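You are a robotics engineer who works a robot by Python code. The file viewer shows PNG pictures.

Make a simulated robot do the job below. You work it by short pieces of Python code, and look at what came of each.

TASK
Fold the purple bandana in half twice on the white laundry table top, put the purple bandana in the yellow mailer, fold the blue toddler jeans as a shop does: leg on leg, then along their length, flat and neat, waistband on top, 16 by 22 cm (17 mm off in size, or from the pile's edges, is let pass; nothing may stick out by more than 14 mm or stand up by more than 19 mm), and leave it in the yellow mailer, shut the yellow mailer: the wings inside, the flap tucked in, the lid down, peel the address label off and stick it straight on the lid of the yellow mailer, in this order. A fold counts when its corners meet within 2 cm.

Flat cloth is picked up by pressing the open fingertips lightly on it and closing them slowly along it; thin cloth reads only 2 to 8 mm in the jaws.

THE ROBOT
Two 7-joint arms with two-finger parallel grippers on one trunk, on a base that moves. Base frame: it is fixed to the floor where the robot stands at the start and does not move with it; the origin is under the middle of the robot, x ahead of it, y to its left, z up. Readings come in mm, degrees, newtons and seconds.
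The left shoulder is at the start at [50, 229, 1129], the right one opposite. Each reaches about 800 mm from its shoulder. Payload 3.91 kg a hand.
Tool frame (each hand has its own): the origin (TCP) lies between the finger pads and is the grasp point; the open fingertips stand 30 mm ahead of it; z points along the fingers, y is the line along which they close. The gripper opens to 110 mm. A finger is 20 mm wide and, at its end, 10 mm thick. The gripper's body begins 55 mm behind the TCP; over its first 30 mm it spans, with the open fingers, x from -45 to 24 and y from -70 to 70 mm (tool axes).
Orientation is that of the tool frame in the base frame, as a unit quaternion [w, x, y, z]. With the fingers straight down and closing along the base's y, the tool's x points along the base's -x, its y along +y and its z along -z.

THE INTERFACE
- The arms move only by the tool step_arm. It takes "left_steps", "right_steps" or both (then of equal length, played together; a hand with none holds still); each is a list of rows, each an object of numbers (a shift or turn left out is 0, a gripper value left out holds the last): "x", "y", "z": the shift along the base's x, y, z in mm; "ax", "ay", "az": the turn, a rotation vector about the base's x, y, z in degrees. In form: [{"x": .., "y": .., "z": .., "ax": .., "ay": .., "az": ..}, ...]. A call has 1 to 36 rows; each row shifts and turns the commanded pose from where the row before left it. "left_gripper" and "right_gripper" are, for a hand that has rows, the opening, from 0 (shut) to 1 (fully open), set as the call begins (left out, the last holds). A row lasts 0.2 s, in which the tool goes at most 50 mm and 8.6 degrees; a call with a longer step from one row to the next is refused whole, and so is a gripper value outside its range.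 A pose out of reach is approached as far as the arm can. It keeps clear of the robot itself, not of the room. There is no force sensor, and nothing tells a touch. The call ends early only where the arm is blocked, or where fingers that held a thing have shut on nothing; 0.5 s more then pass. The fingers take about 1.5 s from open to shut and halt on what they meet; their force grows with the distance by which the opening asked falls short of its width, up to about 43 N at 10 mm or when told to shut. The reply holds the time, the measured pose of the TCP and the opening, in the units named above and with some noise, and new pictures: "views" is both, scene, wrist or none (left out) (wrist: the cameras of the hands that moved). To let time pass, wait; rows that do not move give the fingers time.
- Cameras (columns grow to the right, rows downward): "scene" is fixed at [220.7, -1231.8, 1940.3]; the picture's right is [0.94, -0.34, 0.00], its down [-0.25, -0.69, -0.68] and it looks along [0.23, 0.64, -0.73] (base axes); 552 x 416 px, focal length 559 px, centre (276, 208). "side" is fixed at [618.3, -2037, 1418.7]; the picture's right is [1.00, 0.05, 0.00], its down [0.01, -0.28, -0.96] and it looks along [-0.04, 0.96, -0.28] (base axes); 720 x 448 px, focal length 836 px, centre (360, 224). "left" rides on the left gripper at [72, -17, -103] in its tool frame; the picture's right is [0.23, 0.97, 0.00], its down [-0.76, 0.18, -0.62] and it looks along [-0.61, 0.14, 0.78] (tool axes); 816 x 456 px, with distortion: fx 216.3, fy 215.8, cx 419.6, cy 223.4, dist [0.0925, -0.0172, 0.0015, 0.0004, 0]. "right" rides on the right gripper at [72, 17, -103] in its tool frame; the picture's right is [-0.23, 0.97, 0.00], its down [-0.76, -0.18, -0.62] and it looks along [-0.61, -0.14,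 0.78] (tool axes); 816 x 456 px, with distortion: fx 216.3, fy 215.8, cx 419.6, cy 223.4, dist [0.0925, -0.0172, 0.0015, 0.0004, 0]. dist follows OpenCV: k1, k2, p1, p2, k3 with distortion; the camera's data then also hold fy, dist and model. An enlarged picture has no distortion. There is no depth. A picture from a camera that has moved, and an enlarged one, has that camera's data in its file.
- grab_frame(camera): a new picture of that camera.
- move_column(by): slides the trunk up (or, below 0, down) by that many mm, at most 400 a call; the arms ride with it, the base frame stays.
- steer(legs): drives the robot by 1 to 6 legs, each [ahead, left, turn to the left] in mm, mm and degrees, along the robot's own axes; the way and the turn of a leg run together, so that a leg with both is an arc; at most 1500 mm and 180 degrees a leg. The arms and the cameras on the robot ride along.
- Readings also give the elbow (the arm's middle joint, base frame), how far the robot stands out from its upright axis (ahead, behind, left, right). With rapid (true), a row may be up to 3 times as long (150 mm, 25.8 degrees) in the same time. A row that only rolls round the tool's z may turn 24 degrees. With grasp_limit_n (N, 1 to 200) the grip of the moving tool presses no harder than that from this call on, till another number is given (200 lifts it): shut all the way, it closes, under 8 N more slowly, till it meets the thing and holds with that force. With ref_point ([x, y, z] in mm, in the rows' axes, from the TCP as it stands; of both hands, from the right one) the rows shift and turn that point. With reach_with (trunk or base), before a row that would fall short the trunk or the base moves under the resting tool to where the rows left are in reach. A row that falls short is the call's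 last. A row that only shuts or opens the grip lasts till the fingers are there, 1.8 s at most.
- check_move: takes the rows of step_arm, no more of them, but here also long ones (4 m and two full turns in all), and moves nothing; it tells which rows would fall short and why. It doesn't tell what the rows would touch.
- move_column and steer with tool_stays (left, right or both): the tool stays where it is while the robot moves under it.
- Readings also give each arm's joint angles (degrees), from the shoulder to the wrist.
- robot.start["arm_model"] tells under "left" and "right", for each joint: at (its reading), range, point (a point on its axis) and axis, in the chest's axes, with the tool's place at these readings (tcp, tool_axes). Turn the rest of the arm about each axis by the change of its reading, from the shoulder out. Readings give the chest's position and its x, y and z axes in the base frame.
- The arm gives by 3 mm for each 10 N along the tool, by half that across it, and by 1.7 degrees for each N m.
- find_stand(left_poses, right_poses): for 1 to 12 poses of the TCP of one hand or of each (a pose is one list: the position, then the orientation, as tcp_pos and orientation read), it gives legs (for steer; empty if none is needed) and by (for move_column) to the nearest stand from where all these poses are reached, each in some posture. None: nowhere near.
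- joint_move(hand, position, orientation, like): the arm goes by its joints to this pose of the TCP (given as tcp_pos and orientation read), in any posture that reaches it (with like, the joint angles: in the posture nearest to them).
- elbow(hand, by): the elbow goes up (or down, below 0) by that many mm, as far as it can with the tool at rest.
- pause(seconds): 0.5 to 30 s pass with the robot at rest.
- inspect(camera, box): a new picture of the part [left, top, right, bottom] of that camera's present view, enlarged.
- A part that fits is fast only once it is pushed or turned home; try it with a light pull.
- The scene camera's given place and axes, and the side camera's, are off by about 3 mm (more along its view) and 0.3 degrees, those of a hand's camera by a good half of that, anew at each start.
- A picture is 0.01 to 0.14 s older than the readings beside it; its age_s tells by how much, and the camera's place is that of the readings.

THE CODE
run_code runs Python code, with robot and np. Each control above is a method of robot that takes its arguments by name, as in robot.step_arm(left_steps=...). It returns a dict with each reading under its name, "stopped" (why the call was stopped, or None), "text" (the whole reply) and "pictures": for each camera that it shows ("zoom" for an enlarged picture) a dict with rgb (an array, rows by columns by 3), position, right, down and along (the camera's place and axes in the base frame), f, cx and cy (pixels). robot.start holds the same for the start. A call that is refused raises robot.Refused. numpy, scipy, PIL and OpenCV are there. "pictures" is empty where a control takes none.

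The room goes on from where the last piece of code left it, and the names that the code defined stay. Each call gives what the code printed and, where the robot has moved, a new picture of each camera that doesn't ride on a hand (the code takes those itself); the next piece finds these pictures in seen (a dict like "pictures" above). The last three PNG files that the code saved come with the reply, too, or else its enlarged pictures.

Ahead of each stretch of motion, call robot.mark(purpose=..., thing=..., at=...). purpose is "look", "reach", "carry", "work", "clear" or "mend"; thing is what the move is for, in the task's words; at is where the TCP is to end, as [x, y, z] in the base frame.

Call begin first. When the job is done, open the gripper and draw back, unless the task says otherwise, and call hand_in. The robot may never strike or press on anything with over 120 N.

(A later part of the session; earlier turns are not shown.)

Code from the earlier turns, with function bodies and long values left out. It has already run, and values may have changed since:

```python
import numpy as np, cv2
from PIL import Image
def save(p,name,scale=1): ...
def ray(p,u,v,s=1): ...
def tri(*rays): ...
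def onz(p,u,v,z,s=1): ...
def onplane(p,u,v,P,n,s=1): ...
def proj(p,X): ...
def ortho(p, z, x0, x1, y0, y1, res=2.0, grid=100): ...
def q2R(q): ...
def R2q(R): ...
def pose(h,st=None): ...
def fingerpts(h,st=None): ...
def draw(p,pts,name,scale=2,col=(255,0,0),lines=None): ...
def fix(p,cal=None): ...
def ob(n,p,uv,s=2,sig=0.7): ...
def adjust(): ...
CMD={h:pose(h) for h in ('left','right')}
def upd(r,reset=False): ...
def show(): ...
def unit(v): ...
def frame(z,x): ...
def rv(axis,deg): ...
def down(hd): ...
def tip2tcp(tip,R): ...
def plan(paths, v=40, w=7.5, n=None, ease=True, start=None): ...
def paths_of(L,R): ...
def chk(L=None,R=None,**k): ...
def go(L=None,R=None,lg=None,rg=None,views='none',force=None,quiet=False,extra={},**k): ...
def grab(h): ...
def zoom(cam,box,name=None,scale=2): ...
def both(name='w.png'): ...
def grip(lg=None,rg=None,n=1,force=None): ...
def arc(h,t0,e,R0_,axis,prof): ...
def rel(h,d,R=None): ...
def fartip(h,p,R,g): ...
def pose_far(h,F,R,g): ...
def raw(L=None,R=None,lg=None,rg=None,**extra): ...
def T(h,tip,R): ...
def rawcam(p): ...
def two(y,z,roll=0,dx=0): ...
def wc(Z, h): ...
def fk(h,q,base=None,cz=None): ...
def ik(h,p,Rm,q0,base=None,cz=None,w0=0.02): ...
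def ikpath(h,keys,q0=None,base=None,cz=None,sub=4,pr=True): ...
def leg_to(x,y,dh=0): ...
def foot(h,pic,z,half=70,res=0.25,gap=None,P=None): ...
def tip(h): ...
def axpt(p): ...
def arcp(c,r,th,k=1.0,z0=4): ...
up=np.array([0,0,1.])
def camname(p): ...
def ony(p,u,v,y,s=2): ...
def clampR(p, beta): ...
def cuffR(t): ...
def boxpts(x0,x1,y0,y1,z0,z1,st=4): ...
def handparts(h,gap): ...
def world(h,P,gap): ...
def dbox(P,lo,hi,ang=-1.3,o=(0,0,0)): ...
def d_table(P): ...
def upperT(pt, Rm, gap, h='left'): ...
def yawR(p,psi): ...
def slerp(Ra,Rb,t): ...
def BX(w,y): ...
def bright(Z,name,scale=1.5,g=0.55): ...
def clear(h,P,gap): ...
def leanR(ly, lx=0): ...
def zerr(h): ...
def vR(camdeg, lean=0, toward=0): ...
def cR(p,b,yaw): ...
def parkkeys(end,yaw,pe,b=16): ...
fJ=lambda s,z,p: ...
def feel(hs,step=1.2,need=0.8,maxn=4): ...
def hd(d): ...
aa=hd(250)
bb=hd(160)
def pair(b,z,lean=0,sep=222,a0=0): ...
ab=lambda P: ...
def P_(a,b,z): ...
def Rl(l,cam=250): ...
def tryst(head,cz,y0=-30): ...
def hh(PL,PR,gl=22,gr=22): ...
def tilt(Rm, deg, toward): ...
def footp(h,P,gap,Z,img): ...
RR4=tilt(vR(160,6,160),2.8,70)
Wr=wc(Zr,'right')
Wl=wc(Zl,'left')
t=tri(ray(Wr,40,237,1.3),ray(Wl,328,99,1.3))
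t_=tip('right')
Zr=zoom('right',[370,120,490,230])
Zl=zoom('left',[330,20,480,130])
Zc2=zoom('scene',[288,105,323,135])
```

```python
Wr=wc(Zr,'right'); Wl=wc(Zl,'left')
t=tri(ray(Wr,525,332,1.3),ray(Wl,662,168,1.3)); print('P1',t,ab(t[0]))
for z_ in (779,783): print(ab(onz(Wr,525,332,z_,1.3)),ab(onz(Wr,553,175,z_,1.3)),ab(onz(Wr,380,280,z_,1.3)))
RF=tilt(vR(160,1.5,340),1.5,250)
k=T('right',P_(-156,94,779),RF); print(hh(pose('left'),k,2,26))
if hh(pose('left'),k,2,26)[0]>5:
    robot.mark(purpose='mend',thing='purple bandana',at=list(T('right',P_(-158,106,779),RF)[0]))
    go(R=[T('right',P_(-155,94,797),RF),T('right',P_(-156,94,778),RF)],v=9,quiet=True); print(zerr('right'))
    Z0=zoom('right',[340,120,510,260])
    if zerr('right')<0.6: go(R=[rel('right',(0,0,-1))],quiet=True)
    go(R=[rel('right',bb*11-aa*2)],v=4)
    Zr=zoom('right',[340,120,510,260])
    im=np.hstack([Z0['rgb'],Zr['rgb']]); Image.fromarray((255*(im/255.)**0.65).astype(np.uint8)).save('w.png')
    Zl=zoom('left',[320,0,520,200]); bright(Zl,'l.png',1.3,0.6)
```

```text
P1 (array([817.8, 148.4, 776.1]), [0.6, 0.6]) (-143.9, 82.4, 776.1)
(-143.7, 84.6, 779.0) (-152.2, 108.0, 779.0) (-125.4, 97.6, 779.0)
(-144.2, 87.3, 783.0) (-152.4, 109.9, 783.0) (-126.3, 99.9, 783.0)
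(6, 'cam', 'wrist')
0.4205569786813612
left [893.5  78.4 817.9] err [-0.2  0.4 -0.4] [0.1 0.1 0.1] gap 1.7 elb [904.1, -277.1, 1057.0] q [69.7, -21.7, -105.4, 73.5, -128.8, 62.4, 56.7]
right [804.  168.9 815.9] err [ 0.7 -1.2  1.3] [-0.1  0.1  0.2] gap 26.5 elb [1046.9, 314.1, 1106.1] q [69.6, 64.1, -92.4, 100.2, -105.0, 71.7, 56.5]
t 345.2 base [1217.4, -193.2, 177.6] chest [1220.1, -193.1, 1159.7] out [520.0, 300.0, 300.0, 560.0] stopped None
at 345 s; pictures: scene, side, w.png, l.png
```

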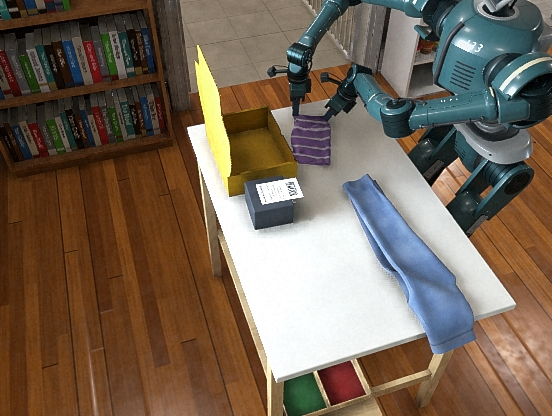

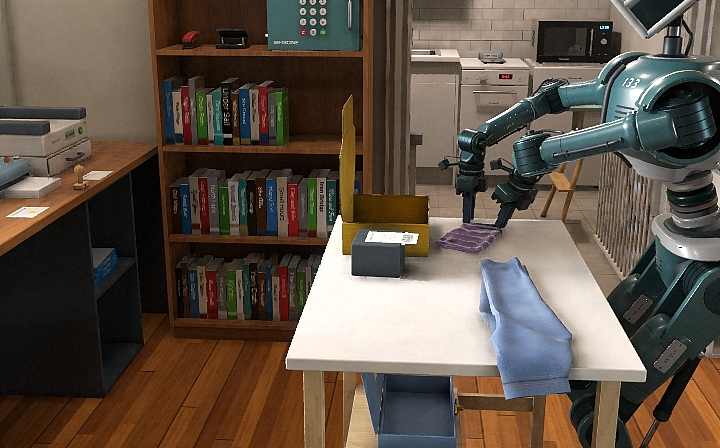

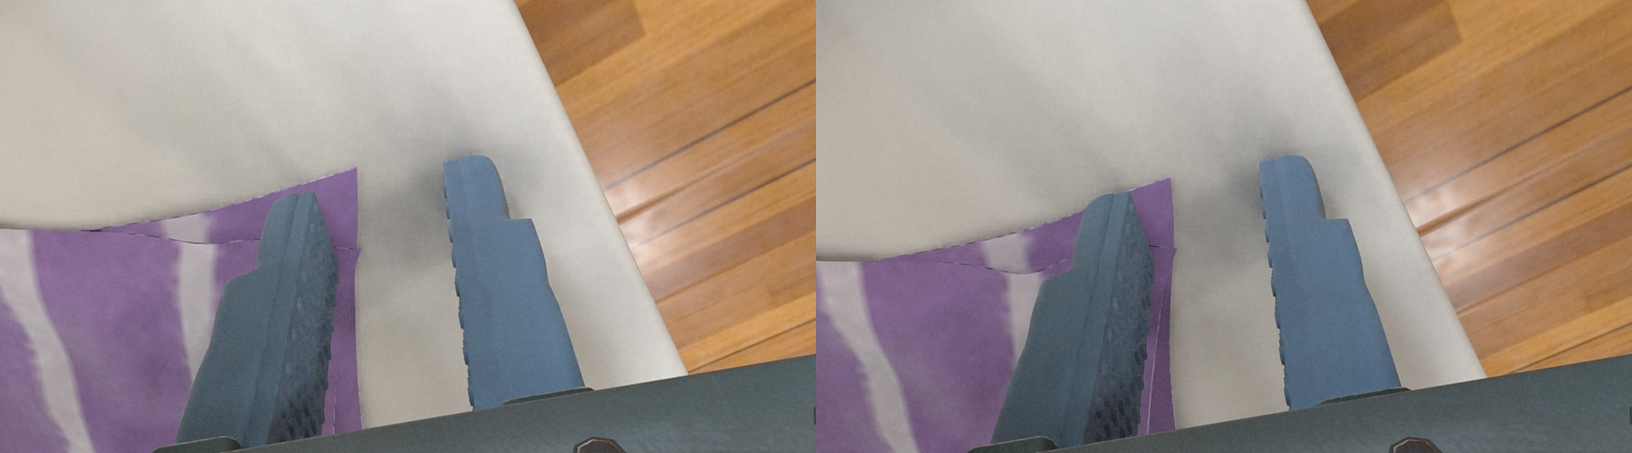

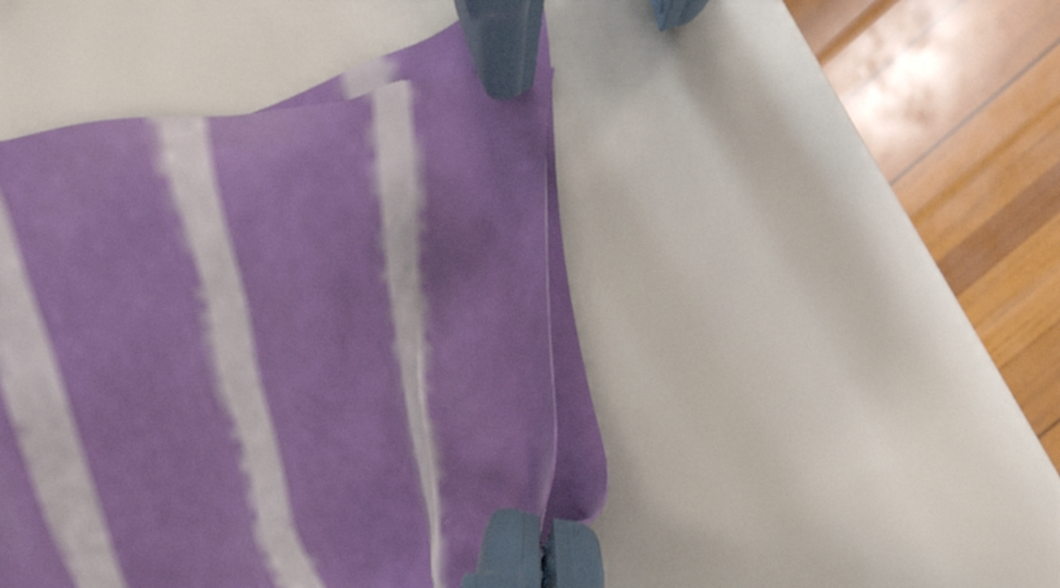

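```python
robot.mark(purpose='mend',thing='purple bandana',at=list(T('right',P_(-146,100,800),RR4)[0]))
raw(L=[rel('left',(0,0,0))],lg=25)
t_=tip('right'); RR5=tilt(vR(160,4,160),0.6,70)
go(L=[rel('left',(0,0,12)),rel('left',np.array([0,0,26])+aa*10-bb*6)],R=[T('right',t_+up*12,RF),T('right',t_+up*22+aa*10-bb*8,RR5)],v=12,quiet=True)
Zr=zoom('right',[330,110,530,270]); bright(Zr,'r.png',1.3,0.65)
Zl=zoom('left',[300,20,540,270]); bright(Zl,'l.png',1.3,0.65)
Zc2=zoom('scene',[270,100,350,175]); bright(Zc2,'c.png',1.6,0.8)
```

```text
left [893.6  78.3 818. ] err [-0.1  0.3 -0.3] [0.1 0.1 0.1] gap 24.5 elb [904.1, -277.1, 1057.0] q [69.7, -21.7, -105.4, 73.6, -128.8, 62.4, 56.7]
right [803.5 169.1 816. ] err [ 0.2 -1.   1.4] [-0.1  0.2  0.2] gap 26.5 elb [1046.9, 314.1, 1106.1] q [69.7, 64.1, -92.4, 100.1, -105.1, 71.7, 56.5]
t 346.0 base [1217.4, -193.2, 177.6] chest [1220.1, -193.1, 1159.7] out [520.0, 300.0, 300.0, 560.0] stopped None
at 347 s; pictures: scene, side, r.png, l.png, c.png
```

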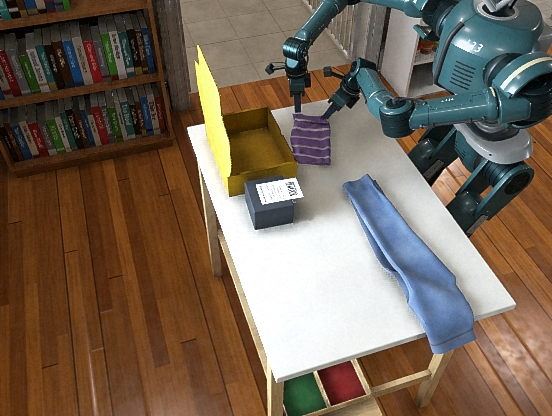

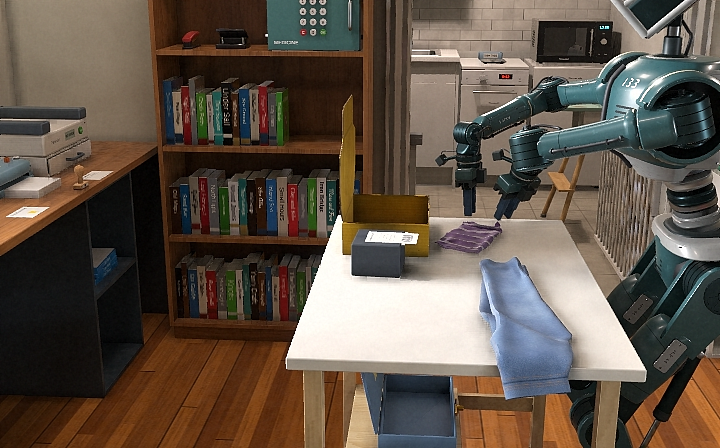

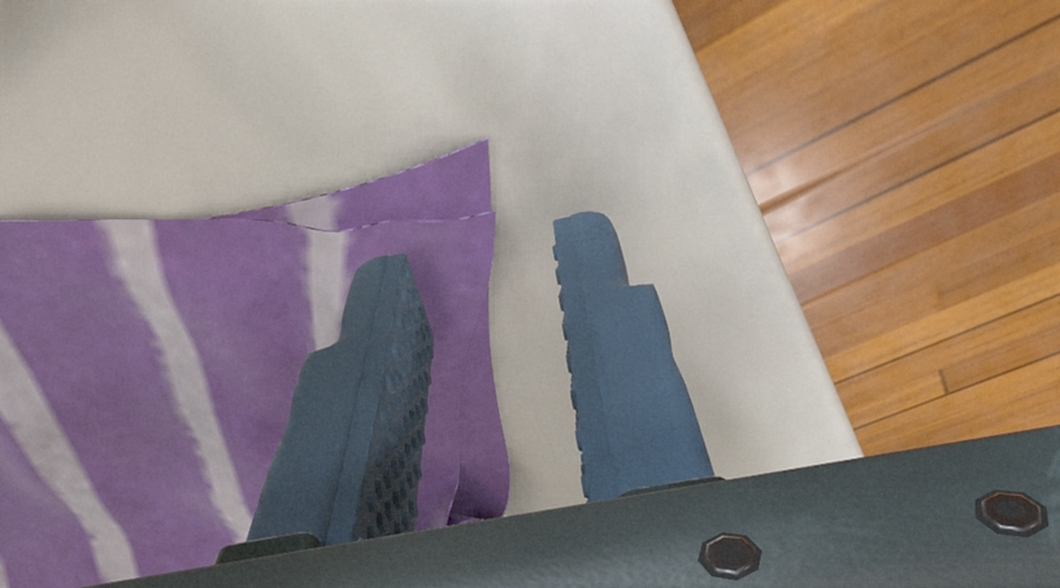

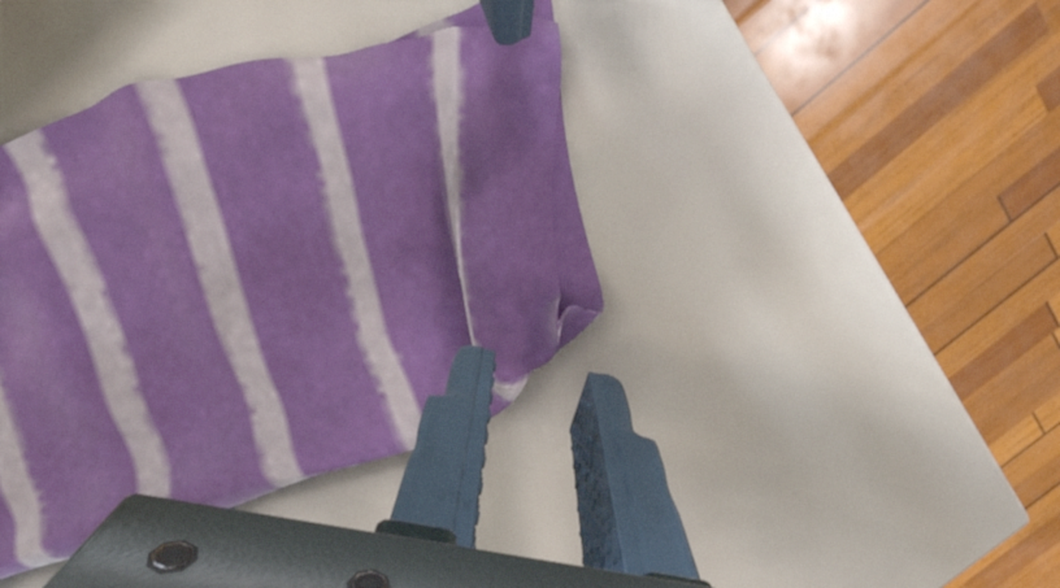

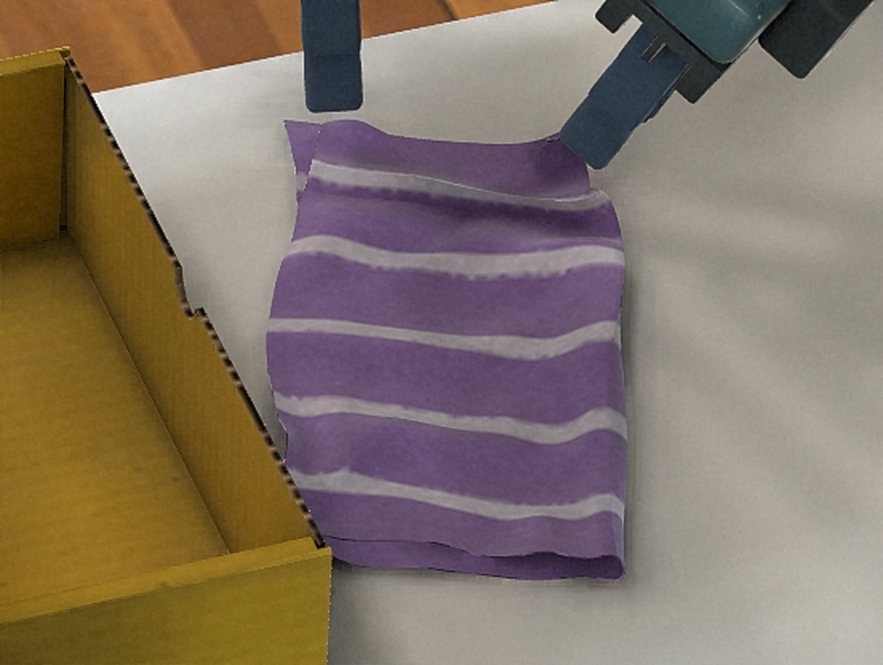

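```python
pr=fix(grab('right')); plf=fix(grab('left'))
Zr2=zoom('right',[60,130,300,330]); bright(Zr2,'r.png',1.3,0.65)
Zs2=zoom('side',[432,212,512,262]); bright(Zs2,'s.png',1.7,0.7)
im=np.hstack([ortho(wc(pr,'right'),781,680,930,-150,200,0.4,20),ortho(wc(plf,'left'),781,680,930,-150,200,0.4,20)])
Image.fromarray((255*(im/255.)**0.7).astype(np.uint8)).save('o.png')
```

```text
at 347 s; pictures: r.png, s.png, o.png
```

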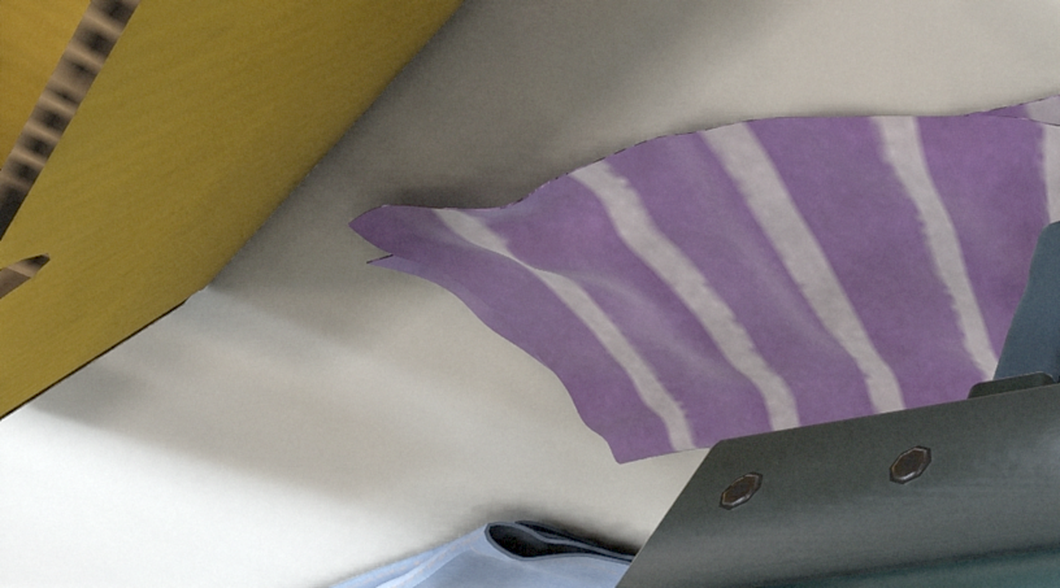

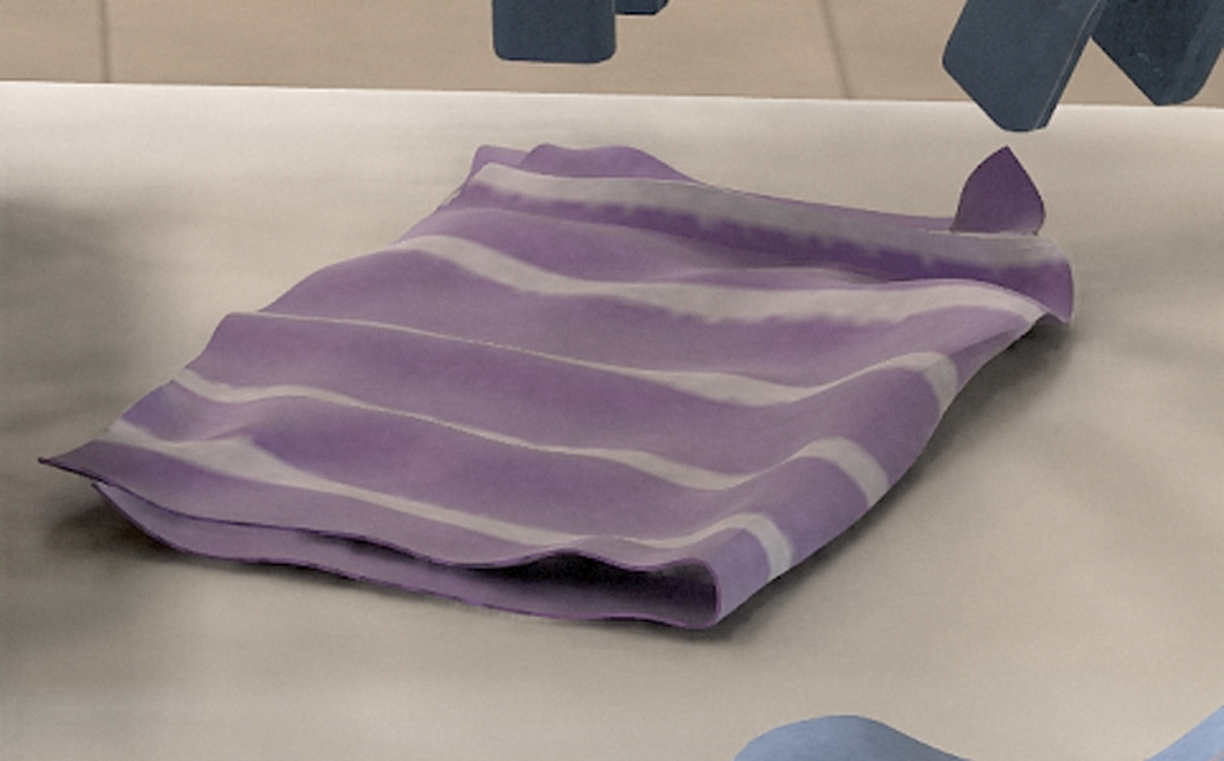

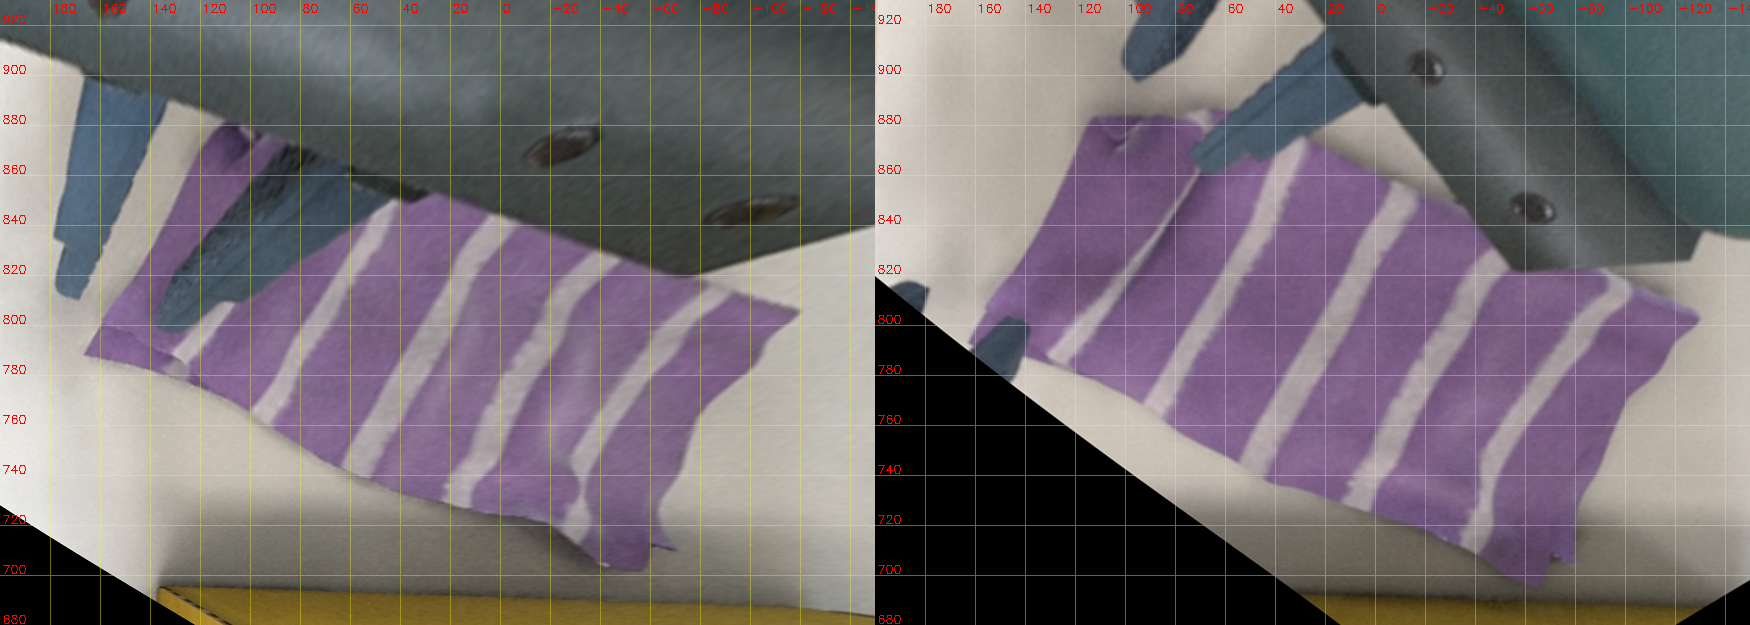

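```python
Wr=wc(Zr,'right')
P1=ab(onz(Wr,494,213,784,1.3)); Q1=ab(onz(Wr,489,139,782,1.3)); print(P1,Q1,ab(onz(Wr,488,300,786,1.3)),ab(onz(Wr,380,226,782,1.3)))
RR5=tilt(vR(160,4,160),0.3,70)
a_c=P1[0]+14-13; b_c=P1[1]-11
robot.mark(purpose='mend',thing='purple bandana',at=list(T('right',P_(a_c+12,b_c+15,790),RR5)[0]))
go(R=[T('right',P_(a_c,b_c,793),RR5),T('right',P_(a_c,b_c,779.0),RR5)],v=9,quiet=True); print(zerr('right'))
Z0=zoom('right',[340,120,510,260])
raw(R=[rel('right',aa*12.3+up*0.3)]*3,rg=0)
go(R=[rel('right',up*14+bb*3)],v=7,quiet=True)
Zr=zoom('right',[340,120,510,260])
im=np.hstack([Z0['rgb'],Zr['rgb']]); Image.fromarray((255*(im/255.)**0.65).astype(np.uint8)).save('w.png')
Zl=zoom('left',[330,0,530,190]); bright(Zl,'l.png',1.3,0.65)
```

```text
(-149.0, 102.8, 784.0) (-151.3, 116.8, 782.0) (-143.4, 84.3, 786.0) (-125.7, 104.2, 782.0)
-0.22651127695951345
left [896.6  66.9 844. ] err [ 0.7  0.3 -0.3] [0.1 0.1 0.1] gap 24.5 elb [894.1, -288.9, 1069.9] q [72.7, -19.2, -103.1, 79.8, -127.8, 65.7, 58.3]
right [805.6 146.3 818. ] err [-0.1 -0.2  1.2] [0.1 0.1 0. ] gap 1.4 elb [1034.1, 306.1, 1101.1] q [69.3, 61.2, -90.9, 98.1, -99.5, 74.7, 55.6]
t 349.6 base [1217.4, -193.2, 177.6] chest [1220.0, -193.1, 1159.8] out [530.0, 300.0, 300.0, 550.0] stopped None
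at 351 s; pictures: scene, side, w.png, l.png
```

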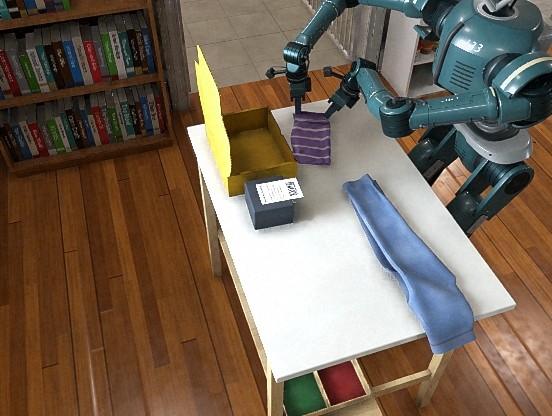

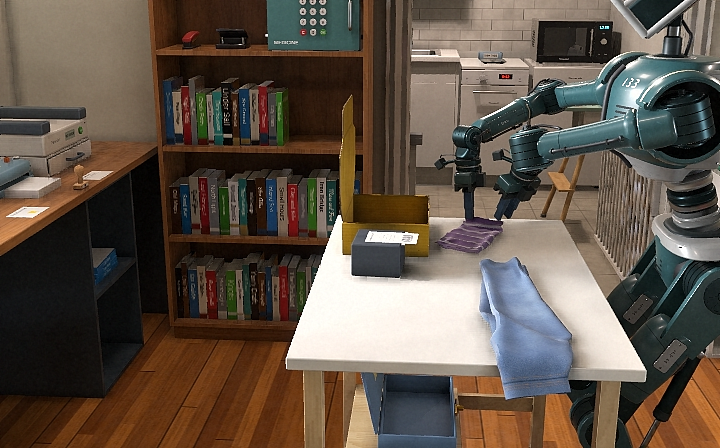

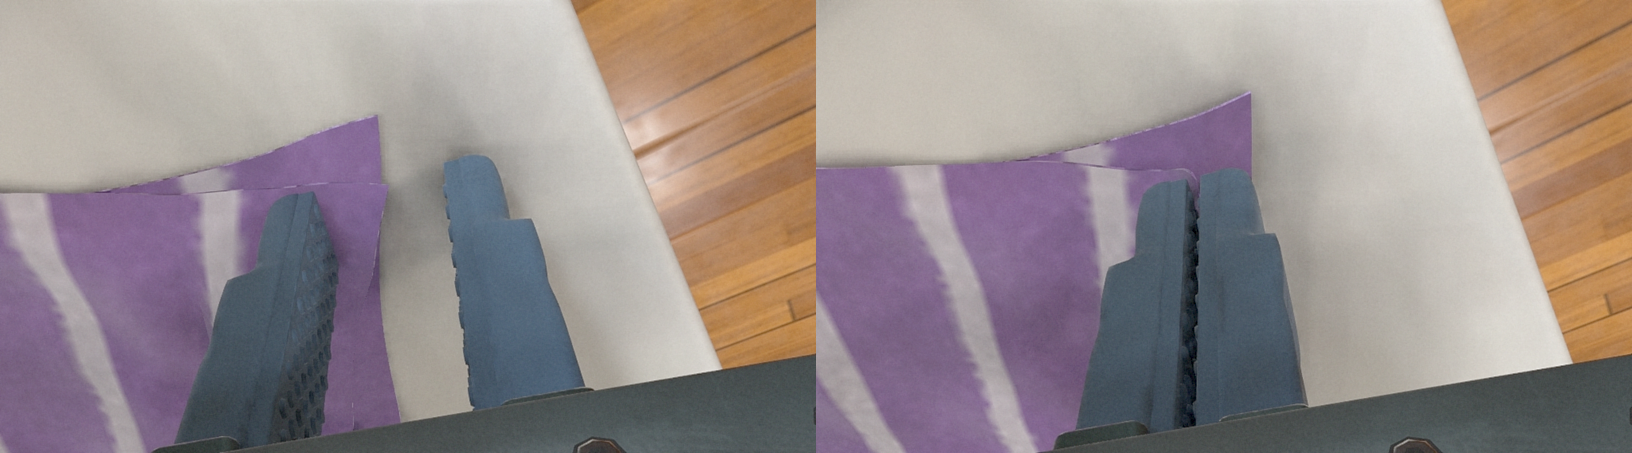

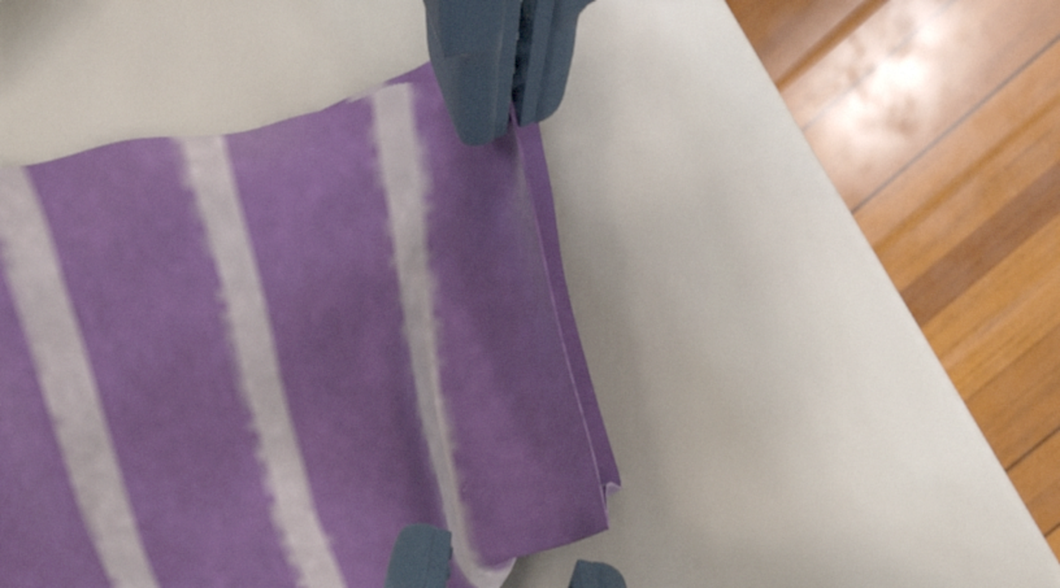

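```python
Wr=wc(Zr,'right'); print('Q1 before',ab(onz(Wr,1251-816,93,782)),ab(tip('right')))
go(R=[rel('right',bb*13-up*3)],v=4,quiet=True)
Zr=zoom('right',[340,120,510,260]); bright(Zr,'r.png',1.3,0.65)
Zl=zoom('left',[330,0,560,240]); bright(Zl,'l.png',1.3,0.65); print(ab(tip('right')))
```

```text
Q1 before (-150.7, 115.8, 782.0) (-136.0, 94.7, 792.7)
(-135.7, 107.4, 790.4)
at 352 s; pictures: scene, side, r.png, l.png
```

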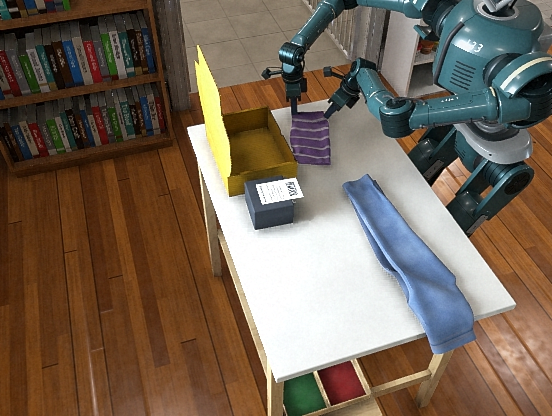

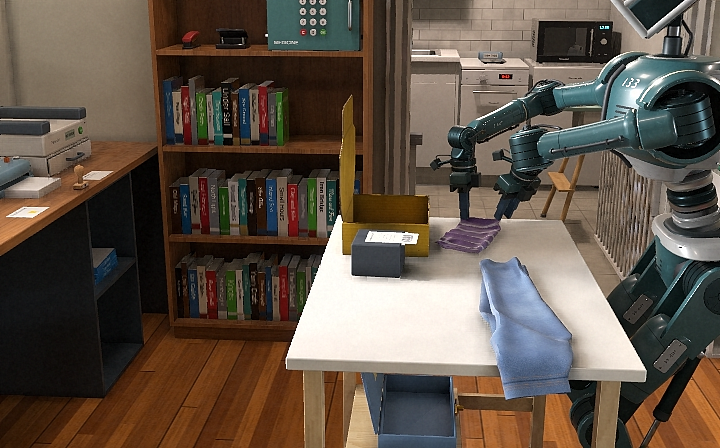

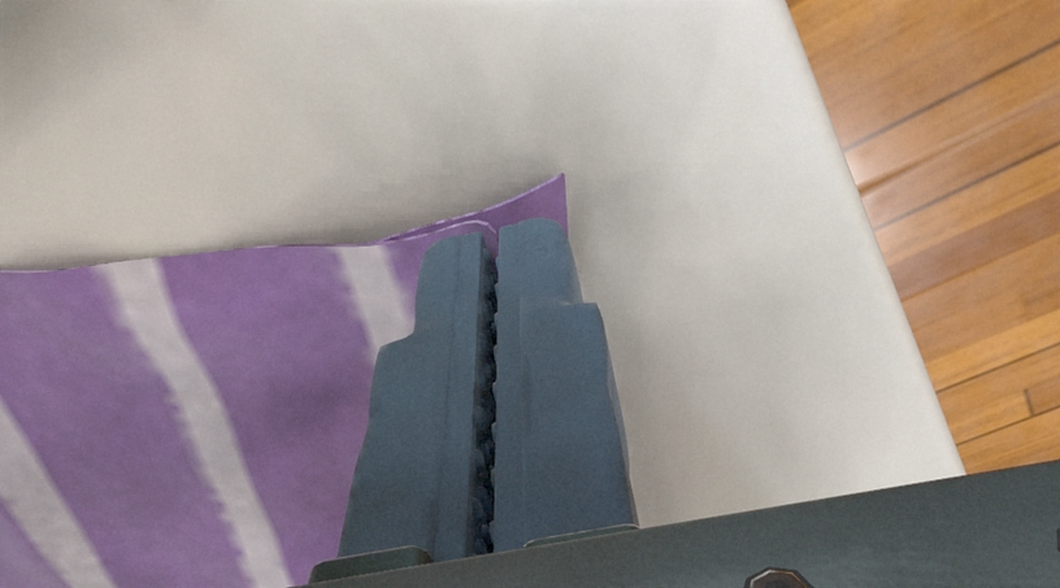

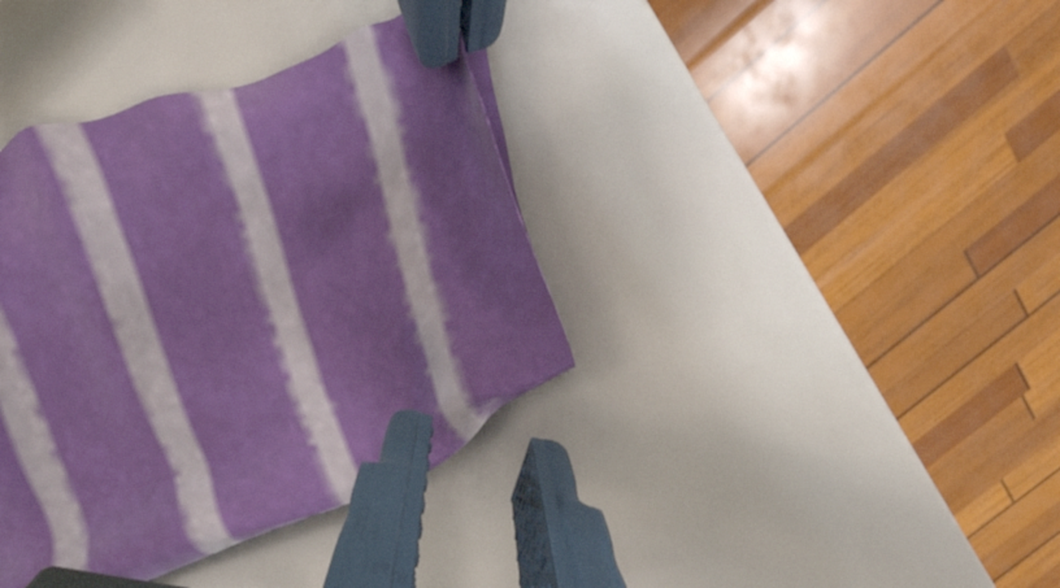

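```python
Wr=wc(Zr,'right'); Q1=ab(onz(Wr,564,174,782,1.3)); print('Q1',Q1,ab(onz(Wr,568,225,780,1.3)))
Rin=tilt(vR(160,2,160),1.5,250); Rout=tilt(vR(160,2,160),2.6,70)
a_p=Q1[0]+16; b_p=Q1[1]-10
robot.mark(purpose='mend',thing='purple bandana',at=list(T('right',P_(a_p-12,b_p,779),Rout)[0]))
go(R=[T('right',P_(a_p,b_p,778.0),Rin)],v=6,quiet=True); print(zerr('right'))
if zerr('right')<0.7: go(R=[rel('right',(0,0,-1))],quiet=True); print(zerr('right'))
raw(R=[rel('right',-aa*11.5+up*0.3)]*3,rg=24)
t_=tip('right'); zc=CMD['right'][0][2]
k=T('right',t_,Rout); k=(np.array([k[0][0],k[0][1],zc-1.2]),Rout)
go(R=[k],quiet=True); feel(['right'],step=1.0,need=1.2)
Zr=zoom('right',[340,120,510,260]); bright(Zr,'r.png',1.3,0.65)
```

```text
Q1 (-148.5, 121.1, 782.0) (-147.4, 110.8, 780.0)
3.3285491777094194
left [896.6  67.  844. ] err [ 0.7  0.4 -0.3] [0.1 0.1 0.1] gap 24.5 elb [894.1, -288.9, 1069.9] q [72.7, -19.2, -103.0, 79.8, -127.8, 65.7, 58.3]
right [791.2 159.2 816.3] err [ 0.1 -0.4  0.4] [ 0.2 -0.1  0.1] gap 24.5 elb [1028.9, 302.9, 1099.0] q [69.5, 60.0, -90.7, 95.1, -101.5, 75.2, 54.5]
t 354.0 base [1217.4, -193.2, 177.6] chest [1220.0, -193.0, 1159.7] out [540.0, 300.0, 300.0, 550.0] stopped None
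{'right': np.float64(0.3)}
{'right': np.float64(1.2)}
at 355 s; pictures: scene, side, r.png
```

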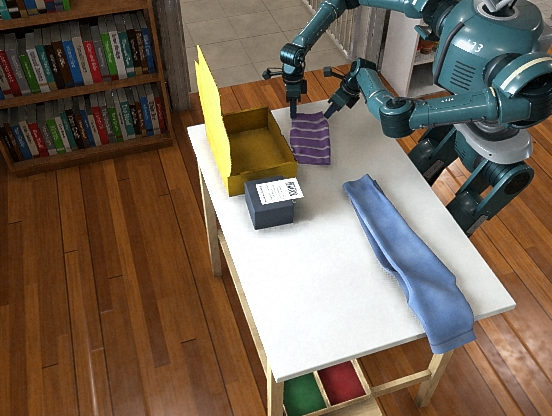

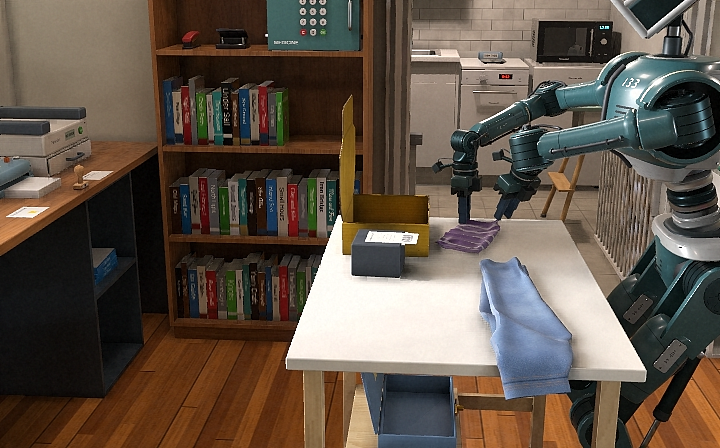

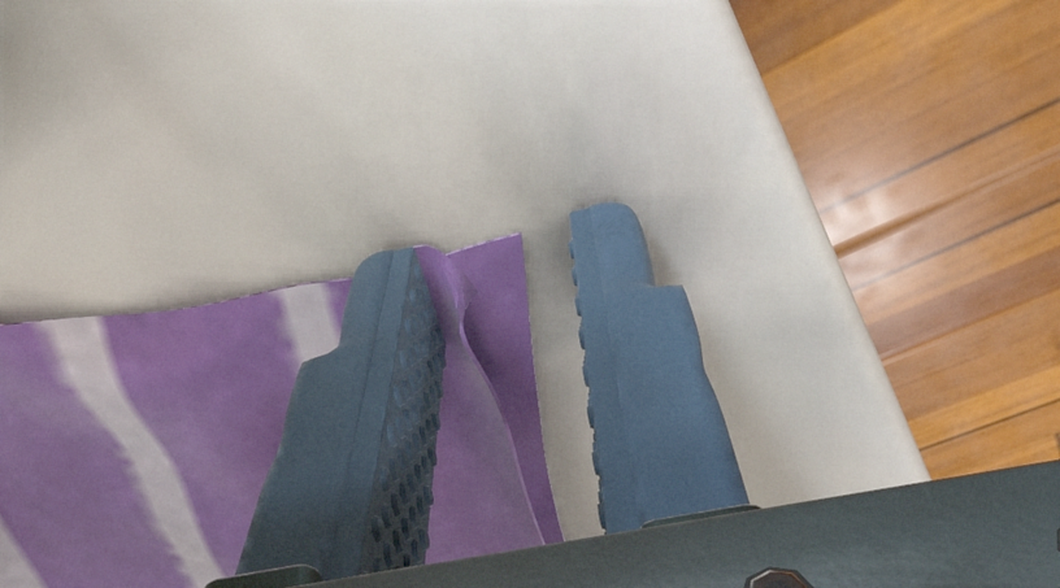

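```python
robot.mark(purpose='work',thing='purple bandana',at=list(CMD['right'][0]+aa*14+up*18))
raw(R=[rel('right',aa*11.5+up*0.2)]*3,rg=0)
go(R=[rel('right',up*18+aa*3)],v=8,quiet=True)
Zr=zoom('right',[340,120,510,260]); bright(Zr,'r.png',1.3,0.65)
Zl=zoom('left',[330,0,560,240]); bright(Zl,'l.png',1.3,0.65); print(ab(tip('right')))
```

```text
left [896.6  66.9 843.9] err [ 0.7  0.3 -0.4] [0.1 0.1 0.1] gap 24.5 elb [893.9, -289.0, 1070.0] q [72.7, -19.2, -103.1, 79.8, -127.8, 65.7, 58.3]
right [787.8 149.4 815.6] err [-0.3 -1.1  1.7] [ 0.3 -0.   0.1] gap 1.4 elb [1031.0, 303.8, 1097.0] q [68.4, 60.3, -89.4, 95.1, -99.5, 72.2, 53.2]
t 355.5 base [1217.4, -193.2, 177.6] chest [1220.1, -193.1, 1159.7] out [540.0, 300.0, 300.0, 550.0] stopped None
(-129.6, 110.3, 794.4)
at 357 s; pictures: scene, side, r.png, l.png
```

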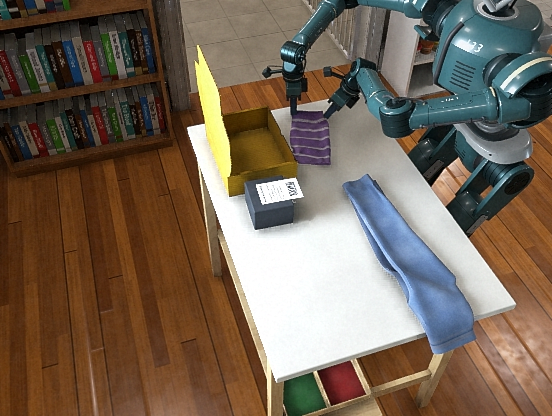

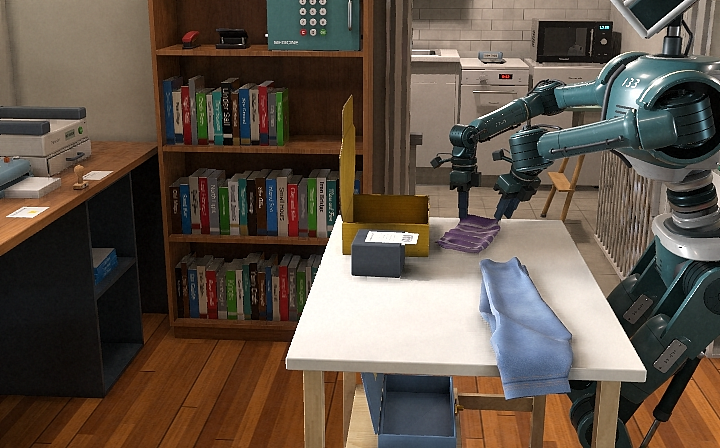

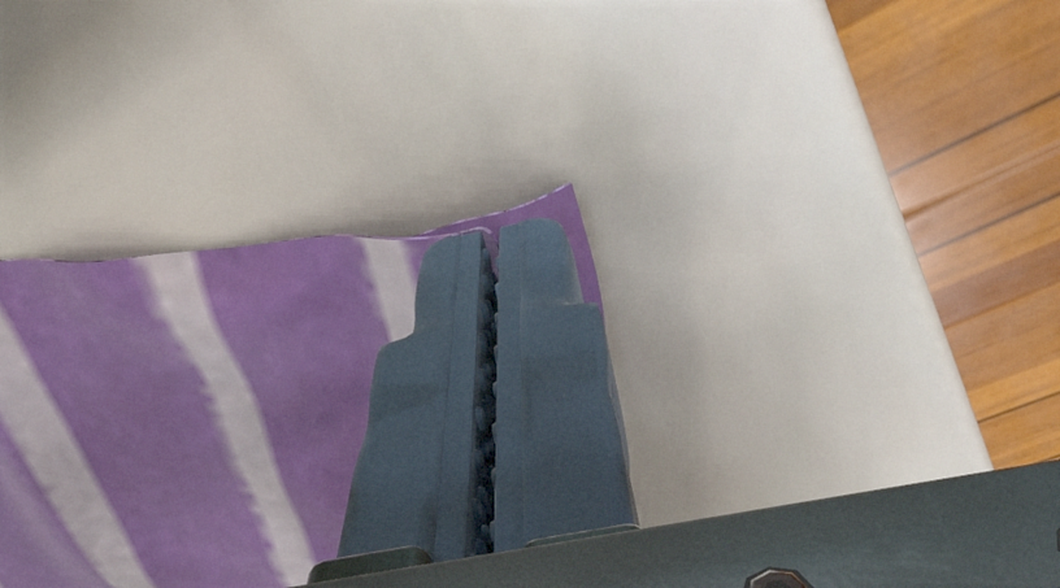

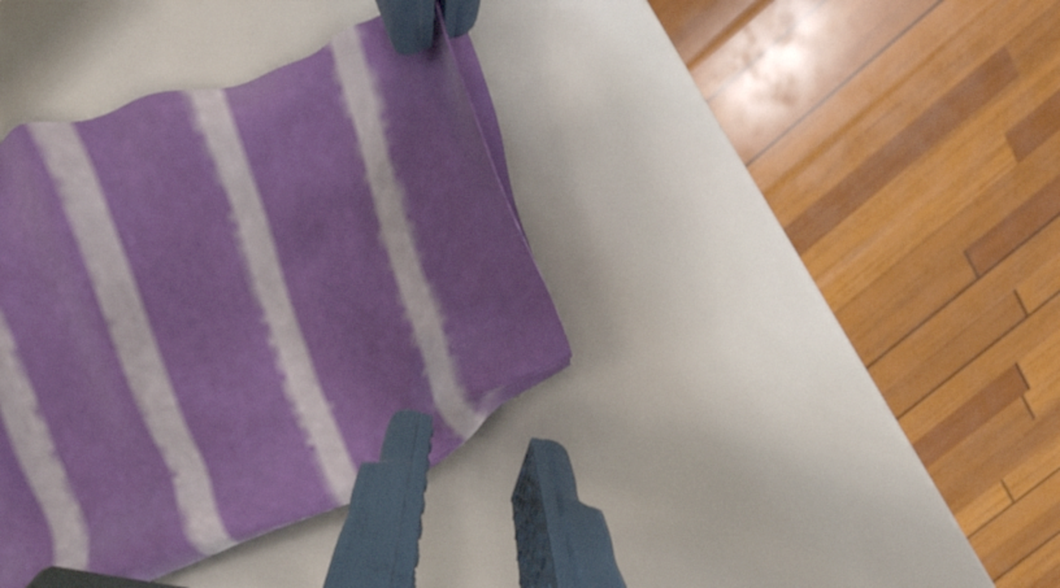

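```python
Wr=wc(Zr,'right'); Q1=ab(onz(Wr,571,184,781,1.3)); print('Q1',Q1,ab(onz(Wr,596,280,779,1.3)))
a_p=Q1[0]+16.5; b_p=Q1[1]-10
robot.mark(purpose='mend',thing='purple bandana',at=list(T('right',P_(a_p-12,b_p,779),Rout)[0]))
go(R=[T('right',P_(a_p,b_p,777.6),Rin)],v=8,quiet=True); print(zerr('right'))
raw(R=[rel('right',-aa*11.5)]*3,rg=24)
t_=tip('right'); zin=t_[2]-18*np.sin(np.radians(1.5)); print('inner finger z',zin,'err',zerr('right'))
R12=tilt(vR(160,1,160),12,70)
k=T('right',np.array([t_[0],t_[1],777.6]),R12)
go(R=[k],quiet=True); feel(['right'],step=1.0,need=0.9)
t_=tip('right'); print('tip',t_,'outer z',t_[2]-17.5*np.sin(np.radians(12)),'inner edge z',t_[2]+12*np.sin(np.radians(12)))
Zr=zoom('right',[340,120,510,260]); bright(Zr,'r.png',1.3,0.65)
Zl=zoom('left',[400,0,500,80]); bright(Zl,'l.png',1.3,0.65)
```

```text
Q1 (-142.7, 120.1, 781.0) (-143.7, 99.7, 779.0)
0.9285491777094421
left [896.6  67.  843.9] err [ 0.7  0.4 -0.4] [0.1 0.1 0.1] gap 24.5 elb [893.2, -289.1, 1069.1] q [72.8, -19.2, -103.0, 79.9, -127.7, 65.8, 58.3]
right [790.4 153.5 816. ] err [0.5 0.1 0.8] [0.  0.  0.1] gap 24.5 elb [1024.9, 301.1, 1100.0] q [70.8, 59.4, -92.2, 95.4, -101.1, 74.8, 55.4]
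t 358.6 base [1217.4, -193.2, 177.6] chest [1219.9, -193.2, 1158.6] out [540.0, 300.0, 300.0, 550.0] stopped None
inner finger z 777.9564579300136 err 0.8285491777094194
{'right': np.float64(3.0)}
tip [789.91687772 152.57384443 780.51934292] outer z 776.8808883263771 inner edge z 783.014283205501
at 360 s; pictures: scene, side, r.png, l.png
```

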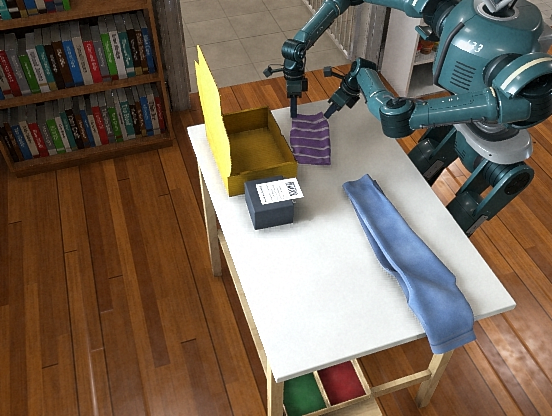

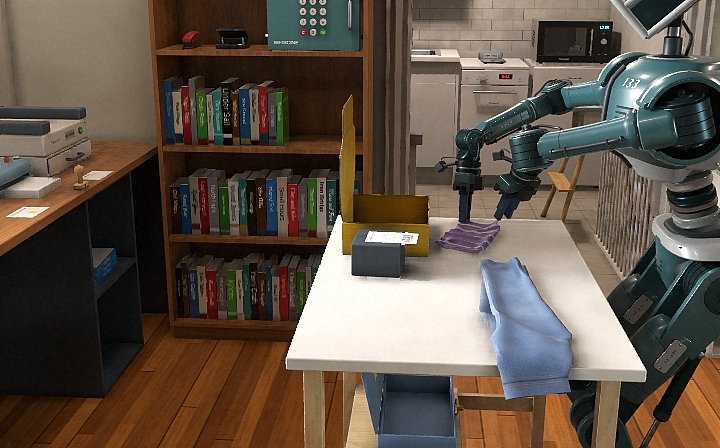

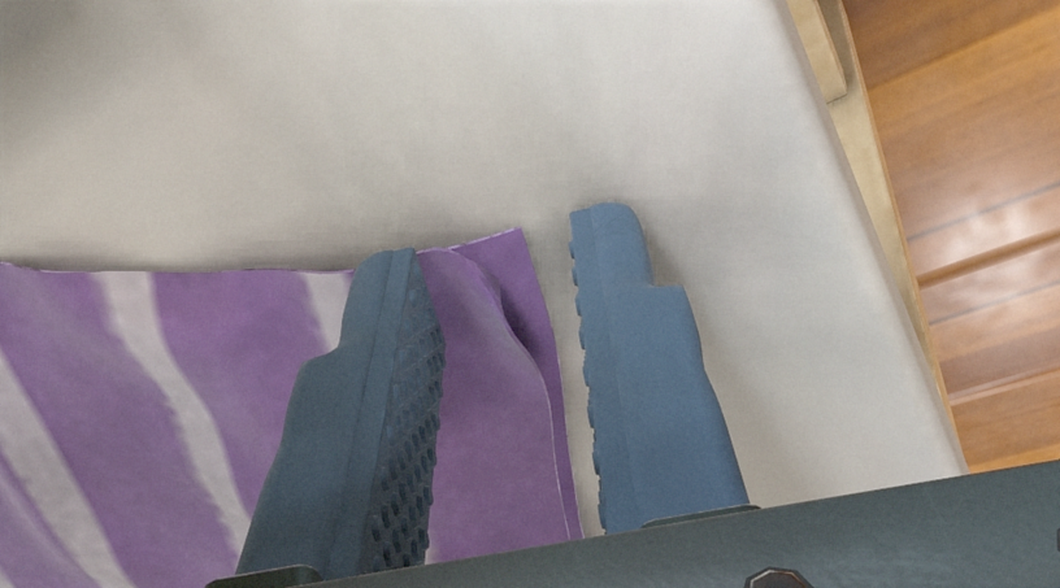

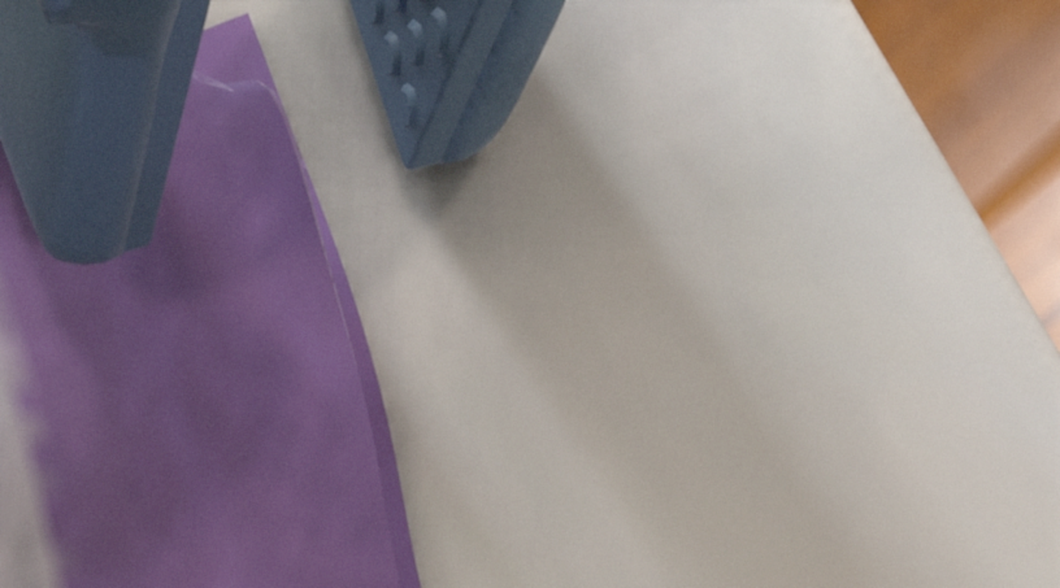

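```python
Wr=wc(Zr,'right'); Q1=ab(onz(Wr,521,228,781,1.3)); print('Q1',Q1)
R3=tilt(vR(160,1.5,160),3.2,70)
a_c=Q1[0]+26-16.5; b_c=Q1[1]-7
robot.mark(purpose='mend',thing='purple bandana',at=list(T('right',P_(a_c,b_c,777),R3)[0]))
go(R=[T('right',P_(a_c-3,b_c,785),tilt(vR(160,1.5,160),7,70)),T('right',P_(a_c,b_c,783),R3)],rg=33,v=5,quiet=True)
go(R=[T('right',P_(a_c,b_c,776.3),R3)],v=5,quiet=True); print(zerr('right'),tip('right'))
Zr=zoom('right',[340,120,510,260]); bright(Zr,'r.png',1.3,0.65)
Zl=zoom('left',[400,0,500,80]); bright(Zl,'l.png',1.3,0.65)
```

```text
Q1 (-143.6, 121.0, 781.0)
1.4570412959386658 [784.99622255 150.43569091 777.75192495]
at 362 s; pictures: scene, side, r.png, l.png
```

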